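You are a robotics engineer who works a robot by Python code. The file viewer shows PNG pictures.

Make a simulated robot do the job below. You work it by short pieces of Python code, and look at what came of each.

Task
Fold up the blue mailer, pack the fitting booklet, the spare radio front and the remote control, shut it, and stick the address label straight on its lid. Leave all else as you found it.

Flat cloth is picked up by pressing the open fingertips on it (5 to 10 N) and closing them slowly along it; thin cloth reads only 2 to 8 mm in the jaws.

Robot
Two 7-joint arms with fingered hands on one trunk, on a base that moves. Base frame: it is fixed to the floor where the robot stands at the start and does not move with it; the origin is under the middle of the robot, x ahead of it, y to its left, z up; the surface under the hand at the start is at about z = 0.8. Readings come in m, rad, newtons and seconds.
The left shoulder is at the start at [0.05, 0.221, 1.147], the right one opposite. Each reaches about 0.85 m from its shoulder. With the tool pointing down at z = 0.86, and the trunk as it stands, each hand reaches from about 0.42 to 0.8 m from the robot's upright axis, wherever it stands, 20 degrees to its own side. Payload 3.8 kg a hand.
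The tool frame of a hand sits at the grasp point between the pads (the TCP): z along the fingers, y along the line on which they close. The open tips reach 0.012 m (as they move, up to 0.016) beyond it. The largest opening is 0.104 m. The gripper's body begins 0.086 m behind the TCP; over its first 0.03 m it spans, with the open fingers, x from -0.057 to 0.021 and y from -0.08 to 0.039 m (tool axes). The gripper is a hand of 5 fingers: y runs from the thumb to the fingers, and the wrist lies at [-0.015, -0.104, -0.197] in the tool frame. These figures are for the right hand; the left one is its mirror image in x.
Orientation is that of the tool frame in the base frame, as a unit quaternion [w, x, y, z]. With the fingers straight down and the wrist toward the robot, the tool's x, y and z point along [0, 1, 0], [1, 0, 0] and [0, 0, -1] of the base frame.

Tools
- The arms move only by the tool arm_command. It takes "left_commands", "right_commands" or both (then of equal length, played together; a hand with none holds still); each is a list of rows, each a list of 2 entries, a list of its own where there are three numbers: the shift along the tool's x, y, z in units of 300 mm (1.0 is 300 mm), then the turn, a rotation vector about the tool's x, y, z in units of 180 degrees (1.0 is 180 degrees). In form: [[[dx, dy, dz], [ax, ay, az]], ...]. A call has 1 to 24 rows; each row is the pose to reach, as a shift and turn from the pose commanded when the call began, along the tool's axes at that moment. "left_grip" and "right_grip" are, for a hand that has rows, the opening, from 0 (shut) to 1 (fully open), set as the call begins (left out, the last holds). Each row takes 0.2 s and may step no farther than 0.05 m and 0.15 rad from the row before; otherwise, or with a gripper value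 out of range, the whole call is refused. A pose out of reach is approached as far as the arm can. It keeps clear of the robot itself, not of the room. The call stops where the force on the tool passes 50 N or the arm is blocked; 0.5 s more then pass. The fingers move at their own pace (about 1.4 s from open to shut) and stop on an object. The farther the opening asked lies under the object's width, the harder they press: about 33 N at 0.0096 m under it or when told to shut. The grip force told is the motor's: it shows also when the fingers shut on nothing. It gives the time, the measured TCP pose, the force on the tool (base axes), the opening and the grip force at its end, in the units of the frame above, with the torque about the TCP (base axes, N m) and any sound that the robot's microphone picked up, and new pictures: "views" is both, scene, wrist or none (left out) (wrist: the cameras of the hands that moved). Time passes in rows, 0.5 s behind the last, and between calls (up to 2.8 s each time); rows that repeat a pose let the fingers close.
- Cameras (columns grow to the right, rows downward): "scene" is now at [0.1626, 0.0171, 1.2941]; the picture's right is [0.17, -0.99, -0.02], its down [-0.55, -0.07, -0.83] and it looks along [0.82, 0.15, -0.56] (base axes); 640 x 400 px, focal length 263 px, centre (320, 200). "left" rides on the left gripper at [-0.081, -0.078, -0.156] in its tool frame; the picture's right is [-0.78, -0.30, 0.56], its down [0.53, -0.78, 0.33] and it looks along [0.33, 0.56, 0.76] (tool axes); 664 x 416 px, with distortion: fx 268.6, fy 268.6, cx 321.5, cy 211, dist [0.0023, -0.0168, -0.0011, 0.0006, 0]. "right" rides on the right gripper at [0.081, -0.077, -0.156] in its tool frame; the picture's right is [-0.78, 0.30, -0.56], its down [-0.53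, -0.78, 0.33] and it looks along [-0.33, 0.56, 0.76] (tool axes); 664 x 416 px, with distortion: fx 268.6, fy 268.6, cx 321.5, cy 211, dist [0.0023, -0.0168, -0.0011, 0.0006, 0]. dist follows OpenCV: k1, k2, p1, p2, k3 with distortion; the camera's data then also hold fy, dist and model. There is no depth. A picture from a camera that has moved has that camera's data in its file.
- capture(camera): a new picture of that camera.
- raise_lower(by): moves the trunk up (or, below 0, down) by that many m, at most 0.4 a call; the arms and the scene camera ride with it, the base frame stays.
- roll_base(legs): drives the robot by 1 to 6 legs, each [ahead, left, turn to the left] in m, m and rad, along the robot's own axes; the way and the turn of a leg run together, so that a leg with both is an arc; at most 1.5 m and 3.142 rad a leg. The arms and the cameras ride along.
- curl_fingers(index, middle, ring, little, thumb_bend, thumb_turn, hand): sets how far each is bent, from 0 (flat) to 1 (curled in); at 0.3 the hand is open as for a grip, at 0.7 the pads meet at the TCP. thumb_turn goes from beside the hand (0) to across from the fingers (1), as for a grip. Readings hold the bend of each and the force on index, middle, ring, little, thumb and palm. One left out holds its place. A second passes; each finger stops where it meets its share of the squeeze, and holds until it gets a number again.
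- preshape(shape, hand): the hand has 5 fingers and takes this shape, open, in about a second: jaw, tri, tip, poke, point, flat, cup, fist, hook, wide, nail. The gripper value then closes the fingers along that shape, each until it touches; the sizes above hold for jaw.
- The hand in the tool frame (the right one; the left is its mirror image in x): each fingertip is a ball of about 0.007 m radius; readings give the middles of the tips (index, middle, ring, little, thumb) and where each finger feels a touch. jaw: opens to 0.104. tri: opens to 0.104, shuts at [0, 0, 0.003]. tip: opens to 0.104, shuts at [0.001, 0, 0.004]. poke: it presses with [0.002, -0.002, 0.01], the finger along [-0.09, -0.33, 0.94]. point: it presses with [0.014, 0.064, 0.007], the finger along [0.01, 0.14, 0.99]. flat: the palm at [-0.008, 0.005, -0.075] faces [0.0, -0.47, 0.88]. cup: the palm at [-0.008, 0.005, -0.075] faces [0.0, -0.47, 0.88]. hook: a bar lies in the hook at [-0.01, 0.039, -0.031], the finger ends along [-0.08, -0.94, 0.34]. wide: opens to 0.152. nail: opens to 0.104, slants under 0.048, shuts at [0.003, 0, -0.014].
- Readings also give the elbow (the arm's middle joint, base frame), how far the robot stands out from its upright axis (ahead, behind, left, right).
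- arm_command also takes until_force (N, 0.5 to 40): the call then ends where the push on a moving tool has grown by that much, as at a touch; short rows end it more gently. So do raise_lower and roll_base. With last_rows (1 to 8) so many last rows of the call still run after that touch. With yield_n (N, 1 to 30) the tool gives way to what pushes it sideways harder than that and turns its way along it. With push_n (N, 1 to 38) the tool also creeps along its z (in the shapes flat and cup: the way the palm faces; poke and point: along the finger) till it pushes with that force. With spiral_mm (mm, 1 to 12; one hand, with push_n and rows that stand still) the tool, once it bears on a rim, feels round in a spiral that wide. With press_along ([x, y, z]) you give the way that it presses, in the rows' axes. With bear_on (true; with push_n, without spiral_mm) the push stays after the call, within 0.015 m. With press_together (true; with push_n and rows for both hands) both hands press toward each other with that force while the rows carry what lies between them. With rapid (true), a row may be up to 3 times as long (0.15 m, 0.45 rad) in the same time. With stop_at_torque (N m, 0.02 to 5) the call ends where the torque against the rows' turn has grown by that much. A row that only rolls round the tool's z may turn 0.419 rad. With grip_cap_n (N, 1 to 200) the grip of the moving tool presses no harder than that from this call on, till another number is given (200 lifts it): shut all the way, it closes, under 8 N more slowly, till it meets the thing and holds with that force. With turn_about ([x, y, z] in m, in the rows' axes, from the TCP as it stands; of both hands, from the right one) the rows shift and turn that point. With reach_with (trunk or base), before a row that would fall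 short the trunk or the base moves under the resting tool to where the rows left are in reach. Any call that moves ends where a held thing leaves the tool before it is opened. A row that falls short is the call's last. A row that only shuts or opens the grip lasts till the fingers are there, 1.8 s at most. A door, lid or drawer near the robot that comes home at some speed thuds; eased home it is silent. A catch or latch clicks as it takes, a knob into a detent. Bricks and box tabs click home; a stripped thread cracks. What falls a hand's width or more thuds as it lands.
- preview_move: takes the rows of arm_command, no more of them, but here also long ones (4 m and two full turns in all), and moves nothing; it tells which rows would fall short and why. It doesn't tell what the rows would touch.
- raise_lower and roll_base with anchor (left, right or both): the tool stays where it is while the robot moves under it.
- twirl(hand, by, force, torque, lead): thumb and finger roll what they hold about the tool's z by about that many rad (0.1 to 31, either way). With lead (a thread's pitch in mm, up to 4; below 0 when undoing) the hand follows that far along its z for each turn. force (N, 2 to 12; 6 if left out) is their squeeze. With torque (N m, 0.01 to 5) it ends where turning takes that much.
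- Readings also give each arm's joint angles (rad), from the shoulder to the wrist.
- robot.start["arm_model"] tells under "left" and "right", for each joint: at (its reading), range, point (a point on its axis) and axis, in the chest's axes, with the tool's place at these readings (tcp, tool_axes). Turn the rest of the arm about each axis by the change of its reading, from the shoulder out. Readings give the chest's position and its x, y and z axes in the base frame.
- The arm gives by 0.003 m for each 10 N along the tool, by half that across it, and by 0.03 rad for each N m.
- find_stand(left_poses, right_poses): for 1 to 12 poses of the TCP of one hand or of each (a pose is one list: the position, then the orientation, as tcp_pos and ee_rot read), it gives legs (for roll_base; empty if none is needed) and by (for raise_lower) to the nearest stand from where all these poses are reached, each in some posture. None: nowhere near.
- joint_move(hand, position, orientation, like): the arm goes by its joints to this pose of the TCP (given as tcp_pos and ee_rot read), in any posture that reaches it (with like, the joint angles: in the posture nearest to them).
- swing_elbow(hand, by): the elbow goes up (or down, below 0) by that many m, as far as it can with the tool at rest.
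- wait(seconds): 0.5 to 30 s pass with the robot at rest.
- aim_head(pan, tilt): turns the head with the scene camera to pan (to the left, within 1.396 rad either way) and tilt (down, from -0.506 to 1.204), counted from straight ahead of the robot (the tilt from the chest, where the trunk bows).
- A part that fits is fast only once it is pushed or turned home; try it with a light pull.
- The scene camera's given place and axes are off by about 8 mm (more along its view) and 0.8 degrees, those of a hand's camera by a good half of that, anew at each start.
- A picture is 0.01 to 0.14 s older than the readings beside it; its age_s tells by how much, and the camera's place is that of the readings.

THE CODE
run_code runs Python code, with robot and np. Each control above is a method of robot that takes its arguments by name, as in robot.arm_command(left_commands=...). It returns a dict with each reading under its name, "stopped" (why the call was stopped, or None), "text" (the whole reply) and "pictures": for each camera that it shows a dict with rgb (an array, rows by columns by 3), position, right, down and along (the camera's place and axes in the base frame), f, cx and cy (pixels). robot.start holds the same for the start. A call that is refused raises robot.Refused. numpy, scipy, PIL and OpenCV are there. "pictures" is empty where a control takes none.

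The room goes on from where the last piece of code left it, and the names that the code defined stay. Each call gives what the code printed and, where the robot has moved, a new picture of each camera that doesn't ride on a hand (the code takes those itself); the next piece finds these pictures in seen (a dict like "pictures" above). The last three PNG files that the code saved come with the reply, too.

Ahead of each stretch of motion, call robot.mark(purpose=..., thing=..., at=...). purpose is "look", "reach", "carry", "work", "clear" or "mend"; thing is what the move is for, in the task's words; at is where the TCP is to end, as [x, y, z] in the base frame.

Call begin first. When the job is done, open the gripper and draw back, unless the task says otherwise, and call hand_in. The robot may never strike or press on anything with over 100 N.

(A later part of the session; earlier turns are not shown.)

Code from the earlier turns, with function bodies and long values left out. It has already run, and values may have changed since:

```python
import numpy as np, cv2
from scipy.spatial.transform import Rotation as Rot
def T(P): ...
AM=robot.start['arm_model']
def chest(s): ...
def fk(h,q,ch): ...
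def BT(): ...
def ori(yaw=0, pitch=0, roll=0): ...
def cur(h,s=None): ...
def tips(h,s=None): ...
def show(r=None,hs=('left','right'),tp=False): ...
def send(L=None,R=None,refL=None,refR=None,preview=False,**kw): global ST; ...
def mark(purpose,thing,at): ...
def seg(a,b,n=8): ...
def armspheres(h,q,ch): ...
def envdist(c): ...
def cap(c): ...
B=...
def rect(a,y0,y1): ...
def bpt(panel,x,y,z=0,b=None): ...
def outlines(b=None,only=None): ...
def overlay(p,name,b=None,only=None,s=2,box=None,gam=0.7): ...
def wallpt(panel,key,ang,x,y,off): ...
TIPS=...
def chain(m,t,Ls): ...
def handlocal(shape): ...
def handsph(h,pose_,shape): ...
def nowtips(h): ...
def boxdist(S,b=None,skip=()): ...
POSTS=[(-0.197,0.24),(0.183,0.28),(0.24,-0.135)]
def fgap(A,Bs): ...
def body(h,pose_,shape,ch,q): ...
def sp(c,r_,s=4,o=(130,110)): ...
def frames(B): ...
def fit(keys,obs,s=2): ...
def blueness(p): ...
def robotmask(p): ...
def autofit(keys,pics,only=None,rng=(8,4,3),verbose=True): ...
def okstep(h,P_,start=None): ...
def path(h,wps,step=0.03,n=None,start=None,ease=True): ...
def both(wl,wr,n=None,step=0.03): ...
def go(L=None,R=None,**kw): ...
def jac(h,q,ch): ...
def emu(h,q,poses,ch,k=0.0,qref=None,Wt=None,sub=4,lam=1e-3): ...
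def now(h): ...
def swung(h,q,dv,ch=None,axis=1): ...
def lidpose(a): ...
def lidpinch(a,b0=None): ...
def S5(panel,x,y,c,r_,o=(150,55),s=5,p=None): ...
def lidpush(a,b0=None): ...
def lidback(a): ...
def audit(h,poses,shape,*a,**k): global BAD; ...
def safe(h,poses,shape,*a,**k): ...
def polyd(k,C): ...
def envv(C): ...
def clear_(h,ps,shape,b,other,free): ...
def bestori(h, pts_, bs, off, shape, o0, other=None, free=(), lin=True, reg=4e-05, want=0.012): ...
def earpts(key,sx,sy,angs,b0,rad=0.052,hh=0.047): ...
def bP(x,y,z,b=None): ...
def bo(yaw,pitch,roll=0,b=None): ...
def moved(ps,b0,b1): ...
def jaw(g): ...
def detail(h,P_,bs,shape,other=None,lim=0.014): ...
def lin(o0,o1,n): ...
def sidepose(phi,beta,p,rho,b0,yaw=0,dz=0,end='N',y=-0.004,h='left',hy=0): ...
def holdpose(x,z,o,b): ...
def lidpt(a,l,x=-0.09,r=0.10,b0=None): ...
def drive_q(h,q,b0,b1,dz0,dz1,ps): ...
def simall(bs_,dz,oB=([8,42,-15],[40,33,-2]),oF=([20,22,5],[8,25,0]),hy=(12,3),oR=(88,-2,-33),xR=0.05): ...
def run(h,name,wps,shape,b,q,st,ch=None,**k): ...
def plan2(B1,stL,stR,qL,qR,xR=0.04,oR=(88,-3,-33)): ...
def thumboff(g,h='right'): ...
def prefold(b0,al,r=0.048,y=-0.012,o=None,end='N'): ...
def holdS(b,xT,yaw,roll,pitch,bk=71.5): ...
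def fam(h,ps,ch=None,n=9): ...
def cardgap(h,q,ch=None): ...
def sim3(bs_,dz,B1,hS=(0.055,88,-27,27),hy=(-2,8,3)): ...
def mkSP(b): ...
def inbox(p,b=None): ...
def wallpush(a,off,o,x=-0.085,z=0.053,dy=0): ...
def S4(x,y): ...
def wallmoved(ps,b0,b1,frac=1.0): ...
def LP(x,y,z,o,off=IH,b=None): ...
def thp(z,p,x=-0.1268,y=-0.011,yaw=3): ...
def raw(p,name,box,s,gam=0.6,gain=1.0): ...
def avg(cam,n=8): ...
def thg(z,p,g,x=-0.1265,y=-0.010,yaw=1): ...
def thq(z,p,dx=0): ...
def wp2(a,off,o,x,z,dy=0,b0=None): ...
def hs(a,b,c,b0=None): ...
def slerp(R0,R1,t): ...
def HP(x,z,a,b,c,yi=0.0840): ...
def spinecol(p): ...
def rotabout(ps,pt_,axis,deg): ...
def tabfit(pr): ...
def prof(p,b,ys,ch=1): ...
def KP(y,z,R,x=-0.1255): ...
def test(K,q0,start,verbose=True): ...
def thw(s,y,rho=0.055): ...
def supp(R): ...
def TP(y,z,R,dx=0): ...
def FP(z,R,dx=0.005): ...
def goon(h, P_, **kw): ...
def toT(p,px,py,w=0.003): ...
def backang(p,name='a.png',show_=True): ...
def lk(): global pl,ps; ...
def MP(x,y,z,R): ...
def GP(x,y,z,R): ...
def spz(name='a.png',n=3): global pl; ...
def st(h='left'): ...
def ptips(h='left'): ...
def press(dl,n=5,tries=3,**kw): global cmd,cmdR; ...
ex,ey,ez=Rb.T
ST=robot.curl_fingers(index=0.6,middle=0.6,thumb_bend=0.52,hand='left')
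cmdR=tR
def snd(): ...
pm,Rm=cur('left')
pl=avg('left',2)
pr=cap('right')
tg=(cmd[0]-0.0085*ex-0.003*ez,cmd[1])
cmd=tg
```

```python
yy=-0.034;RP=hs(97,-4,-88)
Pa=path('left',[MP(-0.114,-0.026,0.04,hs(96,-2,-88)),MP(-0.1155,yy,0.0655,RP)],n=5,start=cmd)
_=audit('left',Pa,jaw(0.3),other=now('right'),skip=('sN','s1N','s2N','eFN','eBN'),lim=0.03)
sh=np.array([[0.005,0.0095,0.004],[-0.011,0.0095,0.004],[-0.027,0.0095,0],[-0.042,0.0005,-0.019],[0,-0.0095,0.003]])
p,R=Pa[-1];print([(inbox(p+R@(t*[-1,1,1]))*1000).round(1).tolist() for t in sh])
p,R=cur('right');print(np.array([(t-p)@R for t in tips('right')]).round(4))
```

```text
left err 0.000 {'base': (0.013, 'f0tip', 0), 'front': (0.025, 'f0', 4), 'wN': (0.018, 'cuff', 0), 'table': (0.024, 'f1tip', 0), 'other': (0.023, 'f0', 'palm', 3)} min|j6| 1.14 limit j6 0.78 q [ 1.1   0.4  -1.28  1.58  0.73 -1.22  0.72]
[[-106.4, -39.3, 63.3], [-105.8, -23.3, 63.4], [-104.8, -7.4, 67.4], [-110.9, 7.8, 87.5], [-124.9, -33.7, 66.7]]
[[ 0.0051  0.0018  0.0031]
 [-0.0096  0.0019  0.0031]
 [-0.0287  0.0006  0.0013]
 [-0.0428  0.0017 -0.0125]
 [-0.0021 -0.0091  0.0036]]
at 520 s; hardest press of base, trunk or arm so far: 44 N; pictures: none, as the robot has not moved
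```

```python
yy=-0.028;RP=Rot.from_rotvec(ex*np.radians(7)).as_matrix()@hs(97,-4,-88)
Pa=path('left',[MP(-0.114,-0.024,0.04,slerp(cmd[1],RP,0.4)),MP(-0.1155,yy,0.065,RP)],n=5,start=cmd)
_=audit('left',Pa,jaw(0.3),other=now('right'),skip=('sN','s1N','s2N','eFN','eBN'),lim=0.03);assert not BAD
p,R=Pa[-1];print([(inbox(p+R@(t*[-1,1,1]))*1000).round(1).tolist() for t in sh])
mark('work','mailer inner wall',Pa[-1][0])
goon('left',Pa,refL=cmd);cmd=Pa[-1];show(tp=True)
r=send(L=[cmd]*5,refL=cmd,left_grip=0,grip_cap_n=9);show(tp=True);st();snd()
J=spz(n=1)
```

```text
left err 0.000 {'base': (0.013, 'f0tip', 0), 'wN': (0.02, 'cuff', 0), 'table': (0.024, 'f0tip', 0), 'other': (0.023, 'f0', 'palm', 3)} min|j6| 1.15 limit j6 0.71 q [ 1.13  0.37 -1.33  1.58  0.65 -1.3   0.73]
[[-106.4, -33.0, 62.2], [-105.8, -17.1, 64.2], [-104.8, -1.8, 70.2], [-110.9, 10.8, 91.9], [-124.9, -27.8, 66.2]]
t 521.9 stopped: None []
  left [-0.3065 -0.035   0.069 ] [-4.5 -7.3  6.9] F [-0.3  0.7  0.4] gap 0.0319 ff [0.1, 0.0, 0.1, 0.0, 0.0, 0.0] elb [-0.63  0.18  0.28] []
   tips [[-0.2847, -0.0416, 0.0618], [-0.2839, -0.0252, 0.0636], [-0.2815, -0.0097, 0.0696], [-0.2767, 0.0048, 0.0826], [-0.3295, -0.0328, 0.0693]] bend [0.58, 0.58, 0.58, 0.58, 0.57, 1.0]
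  right [-0.1567 -0.0857  0.0411] [ 90.3   0.9 -38.1] F [-2.1 -0.6 14.2] gap 0.0 ff [21.1, 8.5, 3.6, 0.0, 33.2, 0.0] elb [-0.47 -0.45  0.23] [('right_touch', [[0.0048, -0.0009, 0.0025], [-0.0102, -0.0016, 0.0027], [-0.028, -0.0031, 0.0012], None, [-0.0015, -0.0049, 0.0034]])]
   tips [[-0.1589, -0.0839, 0.0355], [-0.1473, -0.0837, 0.0446], [-0.1334, -0.085, 0.0578], [-0.1308, -0.0841, 0.0774], [-0.1527, -0.0948, 0.0395]] bend [0.71, 0.71, 0.71, 0.72, 0.69, 1.0]
t 524.4 stopped: None []
  left [-0.3066 -0.0349  0.0685] [-4.6 -7.2  6.8] F [-1.8 -0.4  0.6] gap 0.0098 ff [2.0, 2.0, 1.2, 0.1, 6.6, 0.0] elb [-0.63  0.18  0.28] [('left_mean force', [-0.11, 0.05, 0.13]), ('left_touch', [[-0.0061, 0.0073, 0.0048], [0.0101, 0.0058, 0.0057], [0.0276, 0.004, 0.0017], None, [0.0004, -0.0051, 0.0014]])]
   tips [[-0.2962, -0.0414, 0.0626], [-0.2953, -0.0248, 0.0648], [-0.2954, -0.0069, 0.0705], [-0.2921, 0.0058, 0.0841], [-0.3179, -0.0347, 0.0678]] bend [0.67, 0.67, 0.69, 0.69, 0.67, 1.0]
  right [-0.1567 -0.0857  0.0411] [ 90.3   0.9 -38.1] F [-1.8 -0.7 14.4] gap 0.0 ff [21.1, 8.4, 3.6, 0.1, 33.2, 0.0] elb [-0.47 -0.45  0.23] [('right_mean force', [-2.0, 0.28, 14.12]), ('right_touch', [[0.0052, -0.0011, 0.0037], [-0.0095, -0.0016, 0.002], [-0.0275, -0.0028, 0.0009], None, [-0.0019, -0.0053, 0.0029]])]
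   tips [[-0.1588, -0.0838, 0.0355], [-0.1472, -0.0837, 0.0446], [-0.1333, -0.0849, 0.0578], [-0.1307, -0.084, 0.0774], [-0.1526, -0.0947, 0.0395]] bend [0.71, 0.71, 0.71, 0.72, 0.69, 1.0]
tips [[-104.9, -33.2, 61.1], [-104.8, -16.7, 63.3], [-105.7, 1.2, 69.0], [-103.1, 14.1, 82.6], [-126.9, -27.6, 66.3]]
touch [[-109.2, -32.8, 60.6], [-110.2, -16.6, 61.9], [-111.0, 0.3, 68.1], None, [-120.8, -26.6, 66.3]]
['t: 524.4', 'hardest press of base, trunk or arm so far: 44 N', 'stops so far: 1']
J [[-0.76, -1.32], [-1.23, 0.89], [-0.75, -0.18]] cam [-0.172 -0.126  0.223]
at 524 s; hardest press of base, trunk or arm so far: 44 N; pictures: scene, a.png
```

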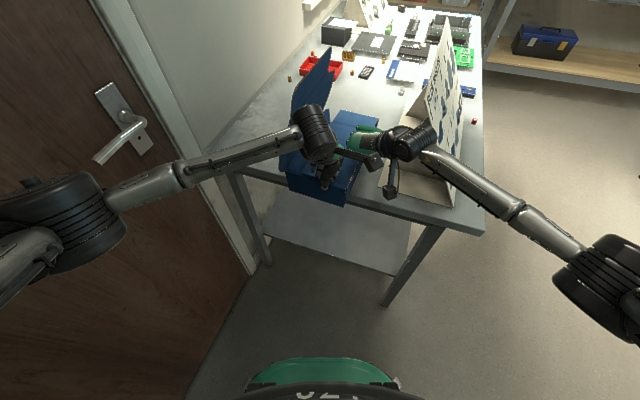

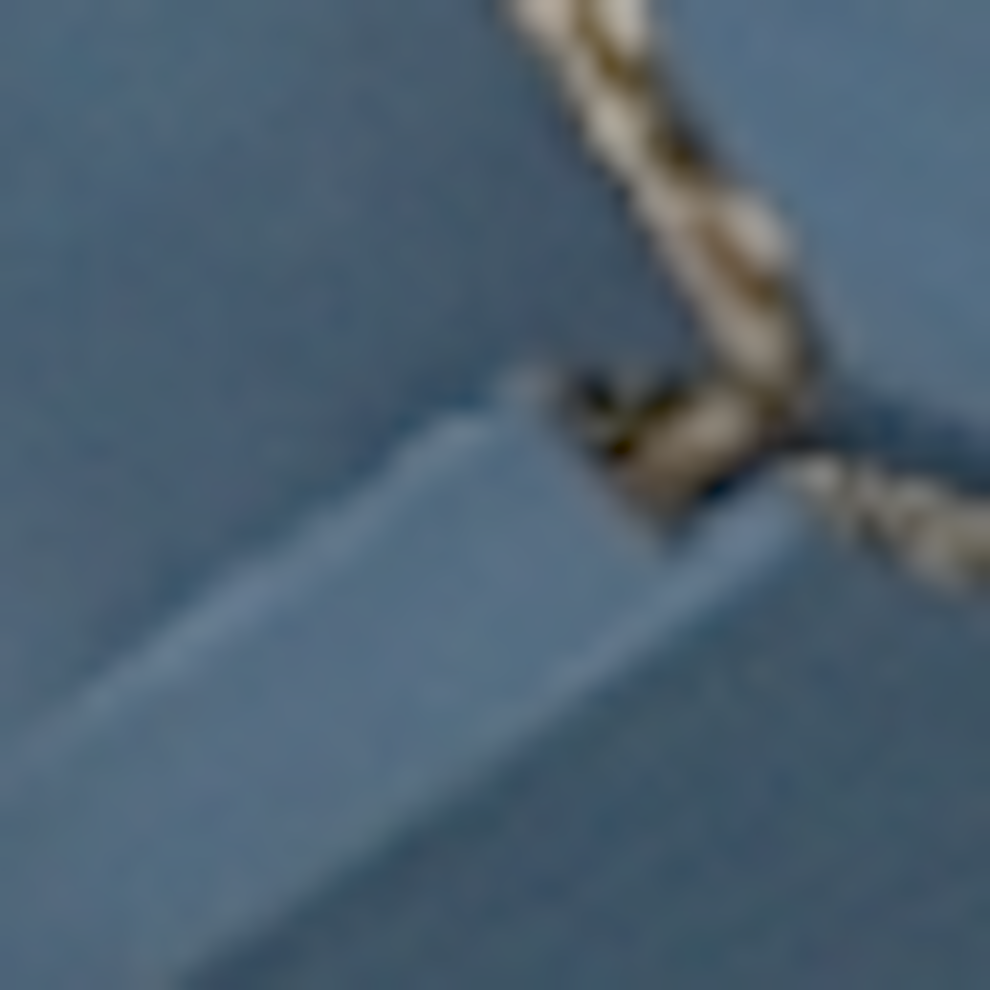

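```python
ST=robot.curl_fingers(little=0.735,hand='left');show(hs=('left',),tp=True);st()
tg=(cmd[0]-0.022*ez,cmd[1])
r=send(L=path('left',[tg],n=6,start=cmd),refL=cmd,grip_cap_n=40);cmd=tg;show(tp=True);st();snd()
J=spz(n=1);ps=cap('scene')
autofit(['back'],[ps],only=['lid','tuck','wF'],rng=(5,3,2))
```

```text
t 525.3 stopped: None []
  left [-0.3066 -0.0349  0.0685] [-4.6 -7.2  6.8] F [-1.2  0.3  0.9] gap 0.0086 ff [2.2, 1.7, 1.2, 0.0, 6.5, 0.1] elb [-0.63  0.18  0.28] [('left_mean force', [-0.92, 0.7, 0.17]), ('left_touch', [[-0.0062, 0.0074, 0.0046], [0.0109, 0.0059, 0.0048], [0.0268, 0.0036, 0.0017], None, [0.0006, -0.0052, 0.0015]])]
   tips [[-0.2962, -0.0414, 0.0626], [-0.2946, -0.0243, 0.0649], [-0.2954, -0.0069, 0.0705], [-0.2952, 0.0028, 0.0868], [-0.3179, -0.0347, 0.0678]] bend [0.67, 0.67, 0.69, 0.72, 0.67, 1.0]
tips [[-104.9, -33.2, 61.1], [-104.1, -16.1, 63.4], [-105.7, 1.2, 69.0], [-106.0, 11.0, 85.3], [-126.9, -27.6, 66.3]]
touch [[-109.1, -32.9, 60.8], [-110.0, -15.9, 62.8], [-111.4, -0.5, 68.1], None, [-121.0, -26.4, 66.2]]
t 527.0 stopped: None ['heard: click, click']
  left [-0.3044 -0.0369  0.0521] [-4.7 -7.   7.3] F [-1.3  0.   8.4] gap 0.0071 ff [1.6, 1.5, 1.6, 0.9, 7.3, 0.0] elb [-0.63  0.18  0.27] [('left_touch', [[-0.0056, 0.0034, 0.0044], [0.011, 0.0041, 0.0024], [0.0278, 0.0037, -0.0007], [0.0402, 0.0017, -0.0135], [-0.0007, -0.0063, 0.0024]])]
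   tips [[-0.2947, -0.0429, 0.0471], [-0.2945, -0.0267, 0.0508], [-0.2932, -0.0107, 0.0552], [-0.2936, 0.0004, 0.0712], [-0.3157, -0.0367, 0.0514]] bend [0.69, 0.7, 0.7, 0.72, 0.67, 1.0]
  right [-0.1567 -0.086   0.041 ] [ 90.1   1.1 -38.2] F [-2.2 -0.  14. ] gap 0.0 ff [20.9, 8.4, 3.3, 0.1, 33.1, 0.0] elb [-0.47 -0.45  0.23] [('right_touch', [[0.0049, -0.0008, 0.0033], [-0.0096, -0.0015, 0.003], [-0.0273, -0.0039, 0.0], None, [-0.0034, -0.0052, 0.0029]])]
   tips [[-0.1588, -0.0842, 0.0354], [-0.1472, -0.0841, 0.0445], [-0.1333, -0.0854, 0.0577], [-0.1308, -0.0845, 0.0773], [-0.1527, -0.0951, 0.0393]] bend [0.71, 0.71, 0.71, 0.72, 0.7, 1.0]
tips [[-103.3, -34.7, 45.6], [-103.9, -18.5, 49.3], [-103.3, -2.4, 53.7], [-104.3, 8.7, 69.7], [-124.6, -29.5, 49.9]]
touch [[-110.6, -34.2, 45.1], [-109.1, -18.0, 49.1], [-108.6, -1.7, 54.4], [-108.6, 8.9, 68.8], [-119.8, -29.4, 48.9]]
['t: 527.0', 'heard: click, click', 'hardest press of base, trunk or arm so far: 44 N', 'stops so far: 1']
J [[-0.79, -1.44], [-1.31, 0.99], [-0.9, -0.2]] cam [-0.17  -0.128  0.204]
{'back': 84.9} n [36] med 0.52
at 527 s; hardest press of base, trunk or arm so far: 44 N; pictures: scene, a.png
```

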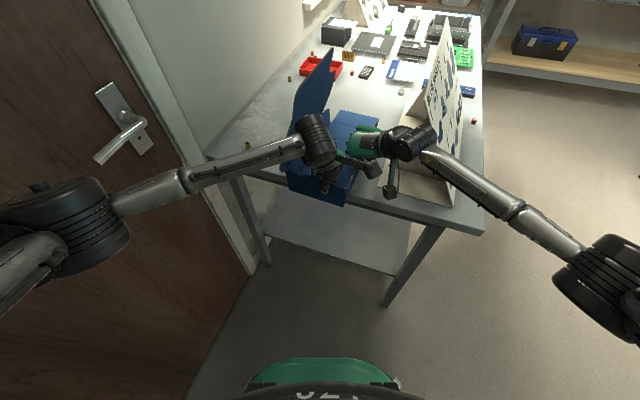

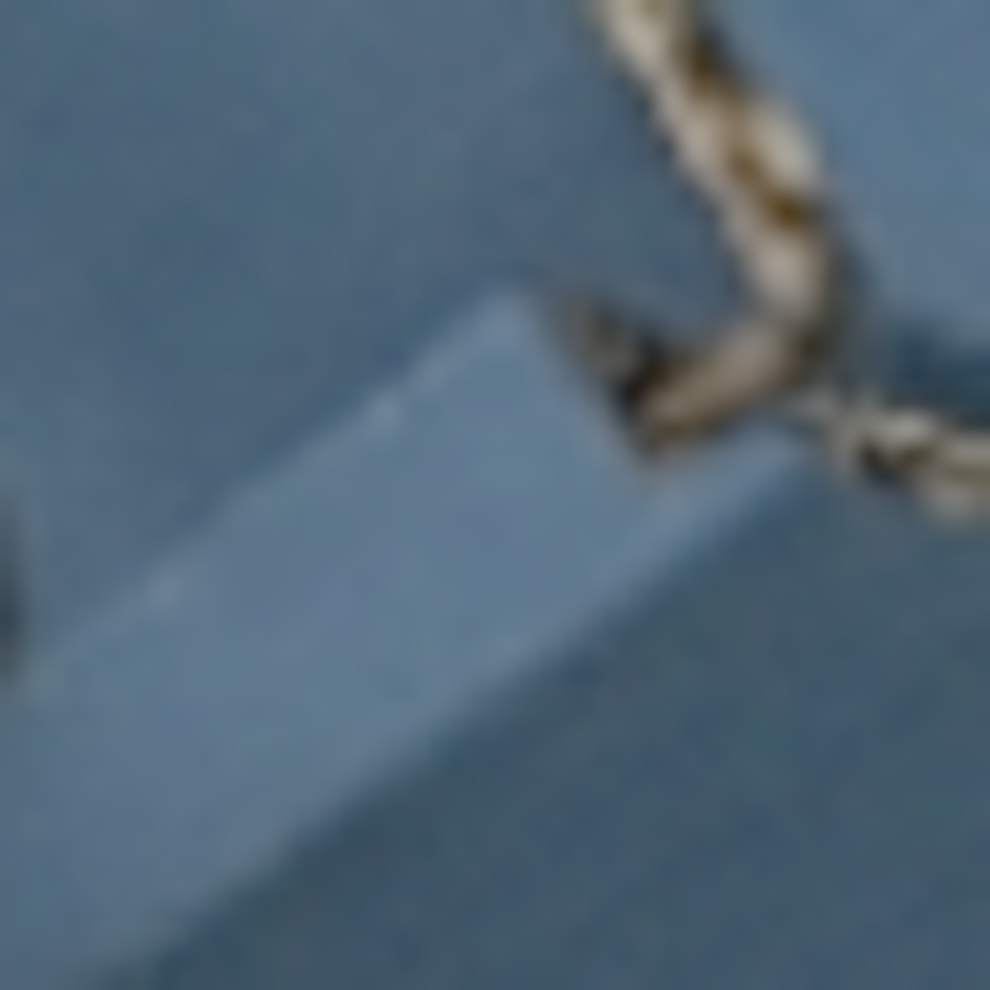

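```python
B.update(s1N=90,s2N=90,back=84.6,front=89)
print(POSTS,np.round(AM['left']['range'],2).tolist(),TIPS.keys());print(ST['left_joint angles'],ST['right_joint angles'])
ch=chest(ST)
for h in ('left','right'): print(h,[(T(c).round(2) if False else np.round(c,2),n) for c,r_,n in armspheres(h,np.array(ST[h+'_joint angles']),ch)][:3])
```

```text
[(-0.197, 0.24), (0.183, 0.28), (0.24, -0.135)] [[-1.15, 2.97], [-0.4, 2.57], [-2.57, 2.57], [0.03, 2.51], [-2.86, 2.86], [-2.01, 2.01], [-3.0, 3.0]] dict_keys(['jaw', 'shut', 'point', 'prong', 'sh0'])
[1.114, 0.361, -1.347, 1.552, 0.635, -1.262, 0.738] [0.815, 0.529, -0.929, 1.384, -2.356, 0.653, 2.34]
left [(array([-0.84,  0.02,  0.41]), 'upper'), (array([-0.81,  0.04,  0.39]), 'upper'), (array([-0.78,  0.06,  0.37]), 'upper')]
right [(array([-0.69, -0.4 ,  0.41]), 'upper'), (array([-0.66, -0.41,  0.39]), 'upper'), (array([-0.63, -0.41,  0.36]), 'upper')]
at 527 s; hardest press of base, trunk or arm so far: 44 N; pictures: none, as the robot has not moved
```

```python
def boxpts(b): return np.concatenate([np.concatenate([seg(o[i],o[i+1],6) for i in range(len(o)-1)]) for o in outlines(b).values()])
def boxenv(bs,S=None):
    out={}
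    for i,b in enumerate(bs):
        Q=boxpts(b);D={}
        D['rib']=min(np.hypot(Q[:,0]-u_,np.maximum(0,Q[:,1]+0.16+0.2*Q[:,2])).min() for u_ in (-0.135,0.115))
        D['post']=min(np.sqrt((Q[:,0]-a)**2+(Q[:,1]-c)**2+np.maximum(0,Q[:,2]-0.022)**2).min() for a,c in POSTS)-0.006
        E=[envdist(q) for q in Q[::2]]
        for k in ('wall','handle','card'): D[k]=min(e[k] for e in E)
        if S is not None: D['arm']=min(np.linalg.norm(Q-c,axis=1).min()-r_ for c,r_,n in S)
        for k,d in D.items():
            if k not in out or d<out[k][0]: out[k]=(round(float(d),3),i)
    print('box',out)
def grasp(h,pose=None,b=None):
    p,R=pose or cur(h);M=frames(b or B)['base'];return (M[:3,:3].T@(p-M[:3,3]),M[:3,:3].T@R)
def held(g,b): M=frames(b)['base'];return (M[:3,3]+M[:3,:3]@g[0],M[:3,:3]@g[1])
def bpath(K,keys,n,b=None):
    from scipy.interpolate import PchipInterpolator
    K=np.array(K,float);sc=np.array([1 if k in ('u','v','w') else 0.005 for k in keys]);s=np.r_[0,np.cumsum(np.linalg.norm(np.diff(K,axis=0)*sc,axis=1))]
    w=np.ones(n);w[0]=w[-1]=0.6;x=np.cumsum(w)/w.sum();return [dict(b or B,**dict(zip(keys,map(float,r)))) for r in PchipInterpolator(s,K)(x*s[-1])]
gL=grasp('left');keys=['u','v','yaw','w']
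Bs=bpath([[B['u'],B['v'],B['yaw'],0],[-0.215,0.015,-8,0.028],[-0.275,0.06,-35,0.035],[-0.30,0.07,-55,0.035],[-0.275,0.06,-80,0.033],[-0.225,0.04,-105,0.02],[-0.215,0.035,-110,0.003]],keys,20)
PC_=[held(gL,b) for b in Bs];print(okstep('left',PC_))
pR,RR=cur('right')
PRw=path('right',[(pR+np.array([-0.03,0,0.065]),RR),(np.array([-0.27,-0.16,0.15]),ori(75,0,-25)),(np.array([-0.36,-0.30,0.17]),ori(50,5,0))],step=0.04)
S,q=audit('right',PRw,jaw(0.3),other=now('left'),skip=('front',));print(len(PRw))
Sl,ql=audit('left',PC_,jaw(0.08),bs=Bs,other=S,skip=('sN','s1N','s2N','eFN','eBN'))
boxenv(Bs,S)
print([np.round(s[0],2) for s in Sl if s[2]=='elbow'])
send(R=PRw,preview=True);send(L=PC_,preview=True)
```

```text
True
right err 0.004 {'card': (-0.012, 'wrist', 0), 'other': (-0.019, 'cam', 'cam', 2)} min|j6| 0.71 limit j7 0.00 q [-0.1   0.62  0.27  2.43 -2.2   1.49  3.  ]
11
left err 0.489 {'wall': (-0.016, 'wrist', 17), 'handle': (0.024, 'wrist', 12)} min|j6| 0.03 limit j1 0.00 q [ 2.52  1.51 -2.26  2.51  2.78 -0.03 -1.87]
box {'rib': (0.005, 12), 'post': (0.053, 13), 'wall': (0.102, 11), 'handle': (0.061, 9), 'card': (0.088, 17), 'arm': (0.147, 15)}
[array([-0.9 ,  0.3 ,  0.43])]
every row is in reach
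right fingertips at the last pose, as now bent (base frame): [[0.232, -0.071, 0.962], [0.237, -0.085, 0.962], [0.242, -0.104, 0.964], [0.246, -0.117, 0.977], [0.224, -0.081, 0.961]]
left hand would fall short: row 17, 18, 19, 20 (row 17: the arm is stretched; short by 0.01 m and 0.035 rad; the last pose is in reach with the trunk moved by -0.2 m; with reach_with the robot looks for a place from which the rows are in reach)
left fingertips at the last pose, as now bent (base frame): [[0.585, 0.235, 0.843], [0.596, 0.222, 0.846], [0.606, 0.21, 0.85], [0.613, 0.201, 0.866], [0.605, 0.243, 0.847]]
at 527 s; hardest press of base, trunk or arm so far: 44 N; pictures: scene
```

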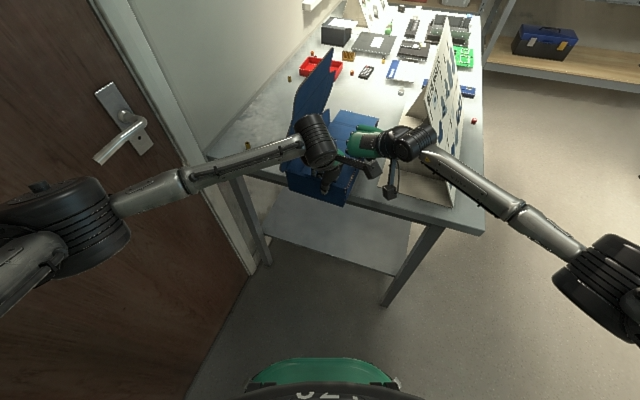

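```python
print(min((envdist(c)['card']-r_,n) for c,r_,n in now('right')))
Bs=bpath([[B['u'],B['v'],B['yaw'],0],[-0.22,0.015,-8,0.028],[-0.29,0.06,-33,0.035],[-0.32,0.07,-55,0.035],[-0.295,0.045,-78,0.033],[-0.252,0.012,-91,0.02],[-0.243,0.008,-92,0.002]],keys,19)
PC_=[held(gL,b) for b in Bs];print(okstep('left',PC_))
PRw=path('right',[(pR+np.array([-0.022,0,0.014]),RR),(pR+np.array([-0.045,-0.006,0.05]),RR),(np.array([-0.225,-0.15,0.11]),ori(85,0,-38)),(np.array([-0.30,-0.26,0.13]),ori(70,5,-25)),(np.array([-0.37,-0.33,0.15]),ori(55,10,-10))],step=0.04)
S,q=audit('right',PRw,jaw(0.3),other=now('left'),lim=0.02);print(len(PRw))
Sl,ql=audit('left',PC_,jaw(0.08),bs=Bs,other=S,skip=('sN','s1N','s2N','eFN','eBN'))
boxenv(Bs,S)
print([np.round(s[0],2) for s in Sl+S if s[2]=='elbow'])
send(R=PRw,preview=True);send(L=PC_,preview=True);
```

```text
(np.float64(-0.012647171226761799), 'wrist')
True
right err 0.066 {'front': (0.01, 'thumbtip', 0), 'card': (0.001, 'wrist', 0), 'other': (-0.006, 'mcp', 'mcp', 1)} min|j6| 0.50 limit j4 0.00 q [ 1.37  1.85 -1.67  2.51 -2.19  0.51  3.  ]
11
left err 0.000 {'wall': (0.0, 'elbow', 9), 'handle': (0.028, 'wrist', 13)} min|j6| 0.96 limit j4 0.44 q [ 1.32  0.21 -1.25  0.48  1.75 -1.4  -1.87]
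box {'rib': (0.017, 12), 'post': (0.076, 14), 'wall': (0.107, 12), 'handle': (0.055, 10), 'card': (0.068, 17), 'arm': (0.134, 16)}
[array([-0.59,  0.14,  0.33]), array([-0.64, -0.69,  0.42])]
every row is in reach
right fingertips at the last pose, as now bent (base frame): [[0.208, -0.092, 0.942], [0.214, -0.106, 0.944], [0.22, -0.123, 0.949], [0.224, -0.134, 0.965], [0.201, -0.103, 0.941]]
every row is in reach
left fingertips at the last pose, as now bent (base frame): [[0.515, 0.239, 0.842], [0.53, 0.23, 0.846], [0.543, 0.222, 0.85], [0.552, 0.216, 0.865], [0.532, 0.253, 0.846]]
at 527 s; hardest press of base, trunk or arm so far: 44 N; pictures: scene
```

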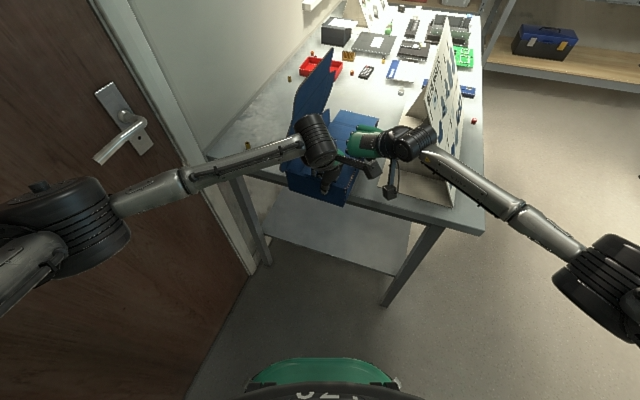

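```python
def swung(h,q,dz,ch=None):
    ch=ch or chest(ST);q=np.array(q,float);p0,R0_,_=jac(h,q,ch);z0=fk(h,q,ch)[2][3][2]
    for _ in range(400):
        p,R,J=jac(h,q,ch);n=np.linalg.svd(J)[2][-1];z=fk(h,q,ch)[2][3][2]
        if abs(z-z0-dz)<0.001: break
        if (fk(h,q+1e-3*n,ch)[2][3][2]-z)*(z0+dz-z)<0: n=-n
        q=q+0.006*n+np.linalg.pinv(J)@np.r_[p0-p,Rot.from_matrix(R0_@R.T).as_rotvec()]
    return q
b_=[B['u'],B['v'],B['yaw'],0]
C={'a':[b_,[-0.22,0.015,-8,0.028],[-0.29,0.06,-33,0.035],[-0.32,0.07,-55,0.035],[-0.295,0.045,-78,0.033],[-0.252,0.012,-91,0.02],[-0.243,0.008,-92,0.002]],
   'b':[b_,[-0.24,0.0,-5,0.028],[-0.34,0.02,-22,0.035],[-0.385,0.0,-42,0.035],[-0.36,-0.01,-70,0.033],[-0.27,0.0,-90,0.025],[-0.243,0.008,-92,0.002]]}
for k,K in C.items():
  for dz in (0,-0.04,-0.07):
    Bs=bpath(K,keys,21);PC_=[held(gL,b) for b in Bs];q0=swung('left',ST['left_joint angles'],dz)
    print(k,dz,T(fk('left',q0,chest(ST))[2][3]).round(2),end=' ');Sl,ql=audit('left',PC_,jaw(0.08),bs=Bs,q0=q0,skip=('sN','s1N','s2N','eFN','eBN'))
  boxenv(Bs);print(okstep('left',PC_))
PRw=path('right',[(pR+np.array([-0.014,0,0.012]),ori(90,3,-40)),(pR+np.array([-0.02,-0.002,0.05]),ori(88,12,-42)),(np.array([-0.20,-0.13,0.115]),ori(80,20,-40)),(np.array([-0.27,-0.20,0.14]),ori(65,20,-25)),(np.array([-0.32,-0.25,0.16]),ori(50,20,-10))],step=0.04)
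S,q=audit('right',PRw,jaw(0.3),other=now('left'),lim=0.02);print(len(PRw))
```

```text
a 0 [-0.64  0.17  0.27] left err 0.000 {'wall': (0.0, 'elbow', 10), 'handle': (0.027, 'wrist', 15)} min|j6| 0.96 limit j4 0.44 q [ 1.32  0.21 -1.25  0.48  1.75 -1.4  -1.87]
a -0.04 [-0.65  0.15  0.23] left err 0.000 {'wall': (0.013, 'elbow', 10), 'handle': (0.027, 'wrist', 15)} min|j6| 1.09 limit j4 0.44 q [ 1.27  0.19 -1.04  0.48  1.55 -1.45 -1.86]
a -0.07 [-0.66  0.12  0.2 ] left err 0.000 {'wall': (0.034, 'elbow', 10), 'handle': (0.027, 'wrist', 15)} min|j6| 1.24 limit j4 0.44 q [ 1.24  0.16 -0.86  0.48  1.38 -1.49 -1.87]
box {'rib': (0.015, 8), 'post': (0.076, 16), 'wall': (0.105, 13), 'handle': (0.055, 11), 'card': (0.068, 19)}
True
b 0 [-0.64  0.17  0.27] left err 0.000 {'wall': (-0.006, 'elbow', 9)} min|j6| 0.93 limit j4 0.24 q [ 1.33  0.21 -1.28  0.48  1.79 -1.39 -1.87]
b -0.04 [-0.65  0.15  0.23] left err 0.000 {'wall': (0.005, 'elbow', 10)} min|j6| 1.05 limit j4 0.24 q [ 1.28  0.19 -1.07  0.48  1.58 -1.44 -1.86]
b -0.07 [-0.66  0.12  0.2 ] left err 0.000 {'wall': (0.026, 'elbow', 10)} min|j6| 1.19 limit j4 0.24 q [ 1.24  0.17 -0.89  0.48  1.4  -1.48 -1.87]
box {'rib': (0.02, 6), 'post': (0.111, 20), 'wall': (0.178, 15), 'handle': (0.125, 13), 'card': (0.055, 17)}
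True
right err 0.002 {'front': (0.01, 'thumbtip', 0), 'card': (-0.002, 'wrist', 0), 'other': (0.005, 'palm', 'mcp', 0)} min|j6| 0.51 limit j7 0.00 q [-0.17  0.69  0.08  2.41 -2.44  1.02  3.  ]
10
at 527 s; hardest press of base, trunk or arm so far: 44 N; pictures: none, as the robot has not moved
```

```python
for o2,o3 in [(ori(92,8,-40),ori(100,10,-30)),(ori(90,5,-35),ori(90,0,-10)),(ori(90,5,-35),ori(105,10,0))]:
    PRw=path('right',[(pR+np.array([-0.004,0,0.02]),ori(90,1,-40)),(pR+np.array([-0.008,-0.002,0.052]),ori(90,5,-43)),(np.array([-0.185,-0.125,0.105]),ori(90,10,-43)),(np.array([-0.265,-0.19,0.13]),o2),(np.array([-0.35,-0.24,0.15]),o3)],step=0.04)
    S,q=audit('right',PRw,jaw(0.22),other=now('left'),lim=0.02);print(len(PRw))
print([(np.round(c,3),n) for c,r_,n in now('right') if n in('wrist','cam')])
```

```text
right err 0.000 {'front': (0.005, 'thumbtip', 0), 'card': (-0.009, 'wrist', 0), 'other': (0.012, 'wrist', 'cam', 0)} min|j6| 0.44 limit j4 0.22 q [ 0.49  1.53 -0.76  2.29 -1.46  0.44  2.02]
9
right err 0.000 {'front': (0.005, 'thumbtip', 0), 'card': (-0.009, 'wrist', 0), 'other': (0.012, 'wrist', 'cam', 0)} min|j6| 0.56 limit j4 0.31 q [ 0.63  1.27 -0.69  2.2  -1.69  0.98  2.61]
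10
right err 0.000 {'front': (0.005, 'thumbtip', 0), 'card': (-0.009, 'wrist', 0), 'other': (0.012, 'wrist', 'cam', 0)} min|j6| 0.57 limit j4 0.41 q [ 0.67  1.18 -0.7   1.92 -1.21  1.14  2.1 ]
11
[(array([-0.238, -0.216,  0.208]), 'wrist'), (array([-0.267, -0.196,  0.205]), 'wrist'), (array([-0.296, -0.176,  0.202]), 'wrist'), (array([-0.32 , -0.172,  0.118]), 'cam'), (array([-0.3  , -0.175,  0.142]), 'cam'), (array([-0.265, -0.194,  0.203]), 'wrist')]
at 527 s; hardest press of base, trunk or arm so far: 44 N; pictures: none, as the robot has not moved
```

```python
pm,Rm=cur('left');tg=(pm,Rm)
mark('clear','mailer',PRw[-1][0])
r=send(L=[tg]*len(PRw),R=PRw,refL=cmd,refR=cmdR,left_grip=0,right_grip=0.22,grip_cap_n=40);cmd=tg;cmdR=PRw[-1];show(tp=True);st();snd()
ps=cap('scene');pl=cap('left')
autofit(['u','v','yaw'],[ps],only=['base','s2F','sF','eFF'],rng=(4,3,2));autofit(['back'],[ps],only=['lid','tuck','wF'],rng=(5,3,2))
overlay(ps,'a.png',s=5,box=(260,30,420,230));overlay(pl,'b.png')
```

```text
t 529.7 stopped: None []
  left [-0.303  -0.0363  0.0518] [-4.7 -6.9  7. ] F [ 0.9 -0.9  3. ] gap 0.0067 ff [16.2, 7.8, 3.6, 0.0, 27.6, 0.1] elb [-0.63  0.18  0.27] [('left_touch', [[-0.0042, 0.0065, 0.0044], [0.01, 0.0038, 0.0028], [0.0266, 0.0032, 0.0], None, [0.0, -0.0042, 0.0013]])]
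   tips [[-0.2936, -0.0408, 0.0475], [-0.2938, -0.0263, 0.0503], [-0.2918, -0.0101, 0.0547], [-0.2916, 0.0028, 0.0693], [-0.3121, -0.0352, 0.0516]] bend [0.69, 0.7, 0.7, 0.71, 0.67, 1.0]
  right [-0.3493 -0.24    0.1503] [105.1  10.2  -0.3] F [ 0.1 -0.5 -0.3] gap 0.0205 ff [0.0, 0.1, 0.0, 0.1, 0.0, 0.0] elb [-0.52 -0.61  0.32] []
   tips [[-0.3609, -0.2239, 0.1498], [-0.3434, -0.219, 0.1495], [-0.3266, -0.2142, 0.1539], [-0.3126, -0.2113, 0.1665], [-0.3443, -0.259, 0.1434]] bend [0.61, 0.62, 0.61, 0.61, 0.63, 1.0]
tips [[-102.3, -32.5, 46.0], [-103.2, -18.0, 48.8], [-101.9, -1.8, 53.2], [-102.4, 11.2, 67.8], [-121.1, -27.8, 50.1]]
touch [[-106.1, -32.2, 44.7], [-108.1, -18.3, 48.3], [-107.8, -2.2, 53.2], None, [-116.2, -28.2, 49.5]]
['t: 529.7', 'hardest press of base, trunk or arm so far: 44 N', 'stops so far: 1']
{'u': -0.1866, 'v': -0.008, 'yaw': 0.2} n [64] med 0.24
{'back': 84.7} n [34] med 0.51
at 530 s; hardest press of base, trunk or arm so far: 44 N; pictures: scene, a.png, b.png
```

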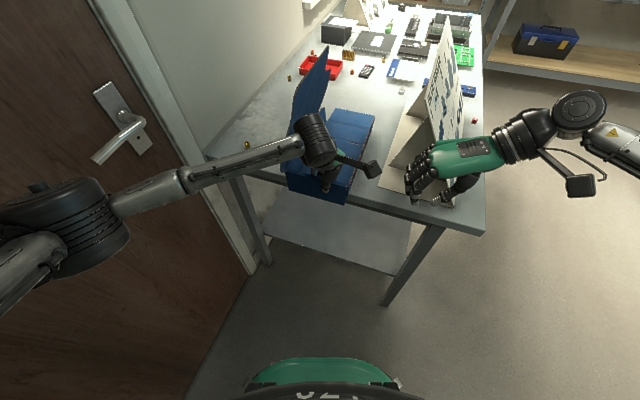

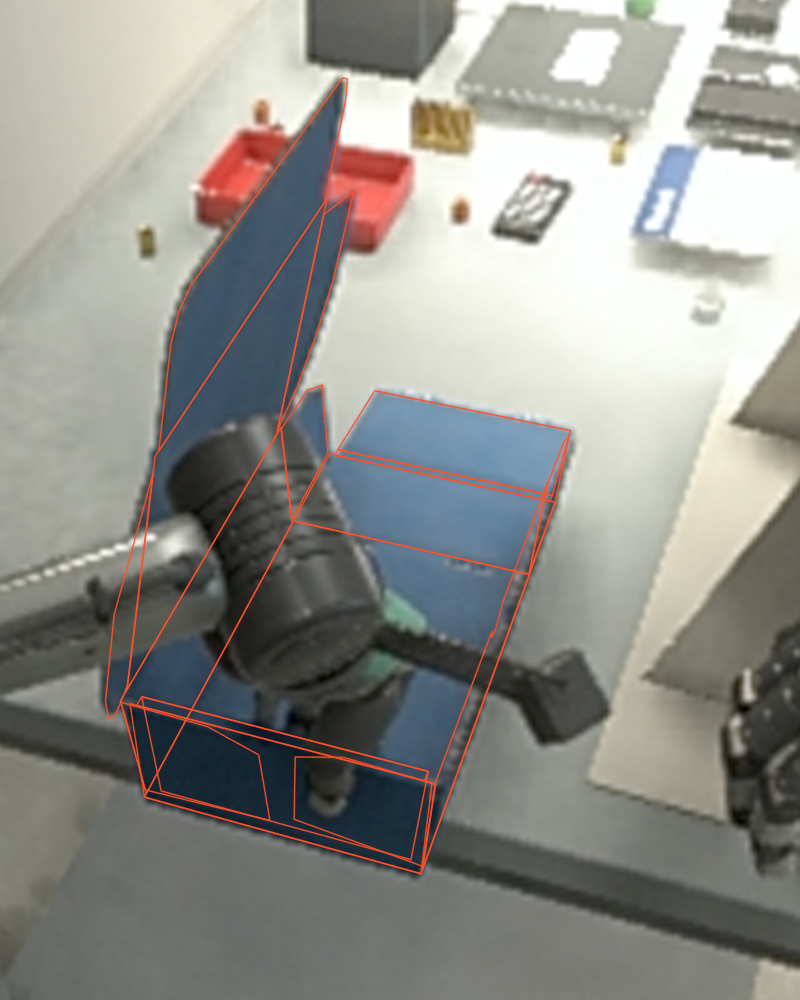

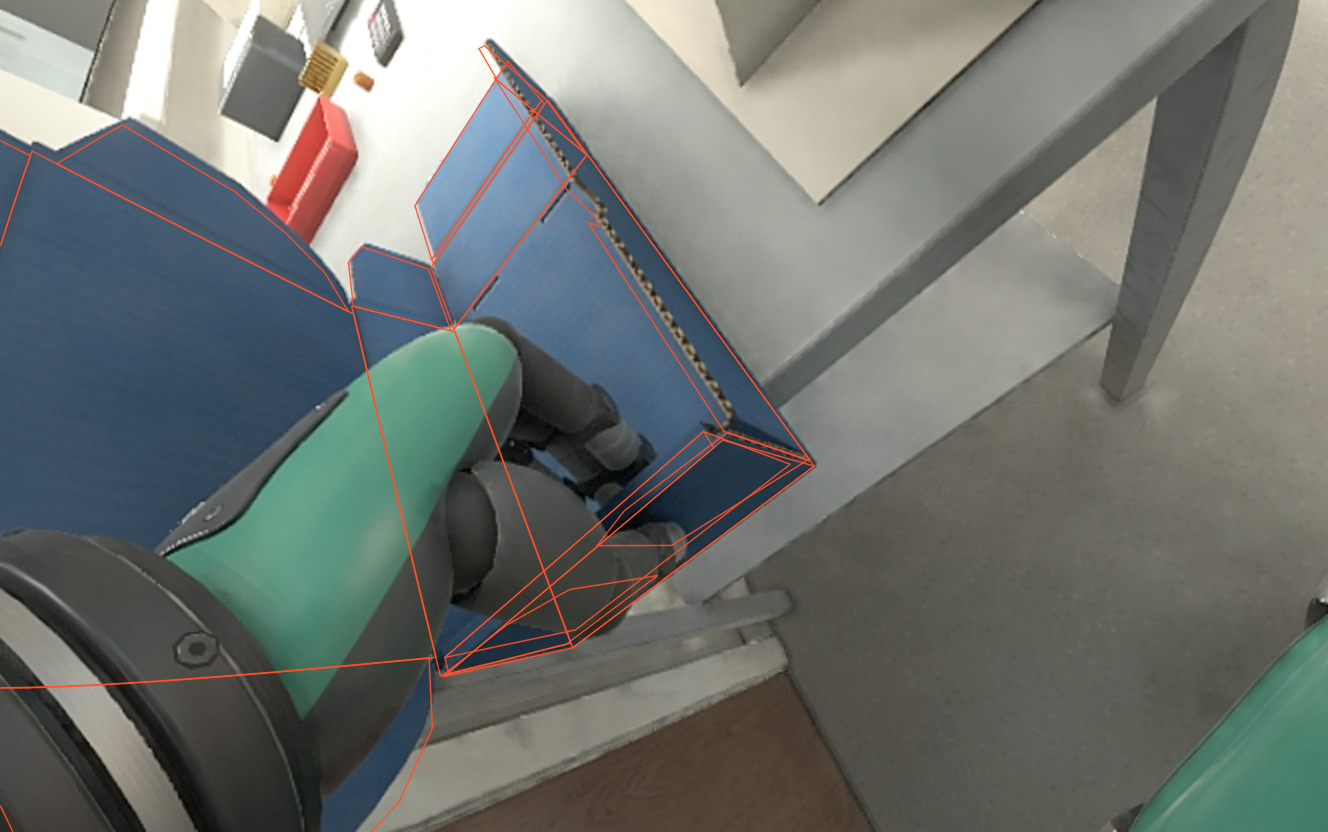

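```python
import time,inspect
ps=avg('scene',6);pl=avg('left',6);pr=avg('right',6)
raw(ps,'a.png',(0,0,640,400),2);raw(pl,'b.png',(0,0,664,416),2);raw(pr,'c.png',(0,0,664,416),2)
show()
```

```text
t 529.7 stopped: None []
  left [-0.303  -0.0363  0.0518] [-4.7 -6.9  7. ] F [ 0.9 -0.9  3. ] gap 0.0067 ff [16.2, 7.8, 3.6, 0.0, 27.6, 0.1] elb [-0.63  0.18  0.27] [('left_touch', [[-0.0042, 0.0065, 0.0044], [0.01, 0.0038, 0.0028], [0.0266, 0.0032, 0.0], None, [0.0, -0.0042, 0.0013]])]
  right [-0.3493 -0.24    0.1503] [105.1  10.2  -0.3] F [ 0.1 -0.5 -0.3] gap 0.0205 ff [0.0, 0.1, 0.0, 0.1, 0.0, 0.0] elb [-0.52 -0.61  0.32] []
at 530 s; hardest press of base, trunk or arm so far: 44 N; pictures: a.png, b.png, c.png
```

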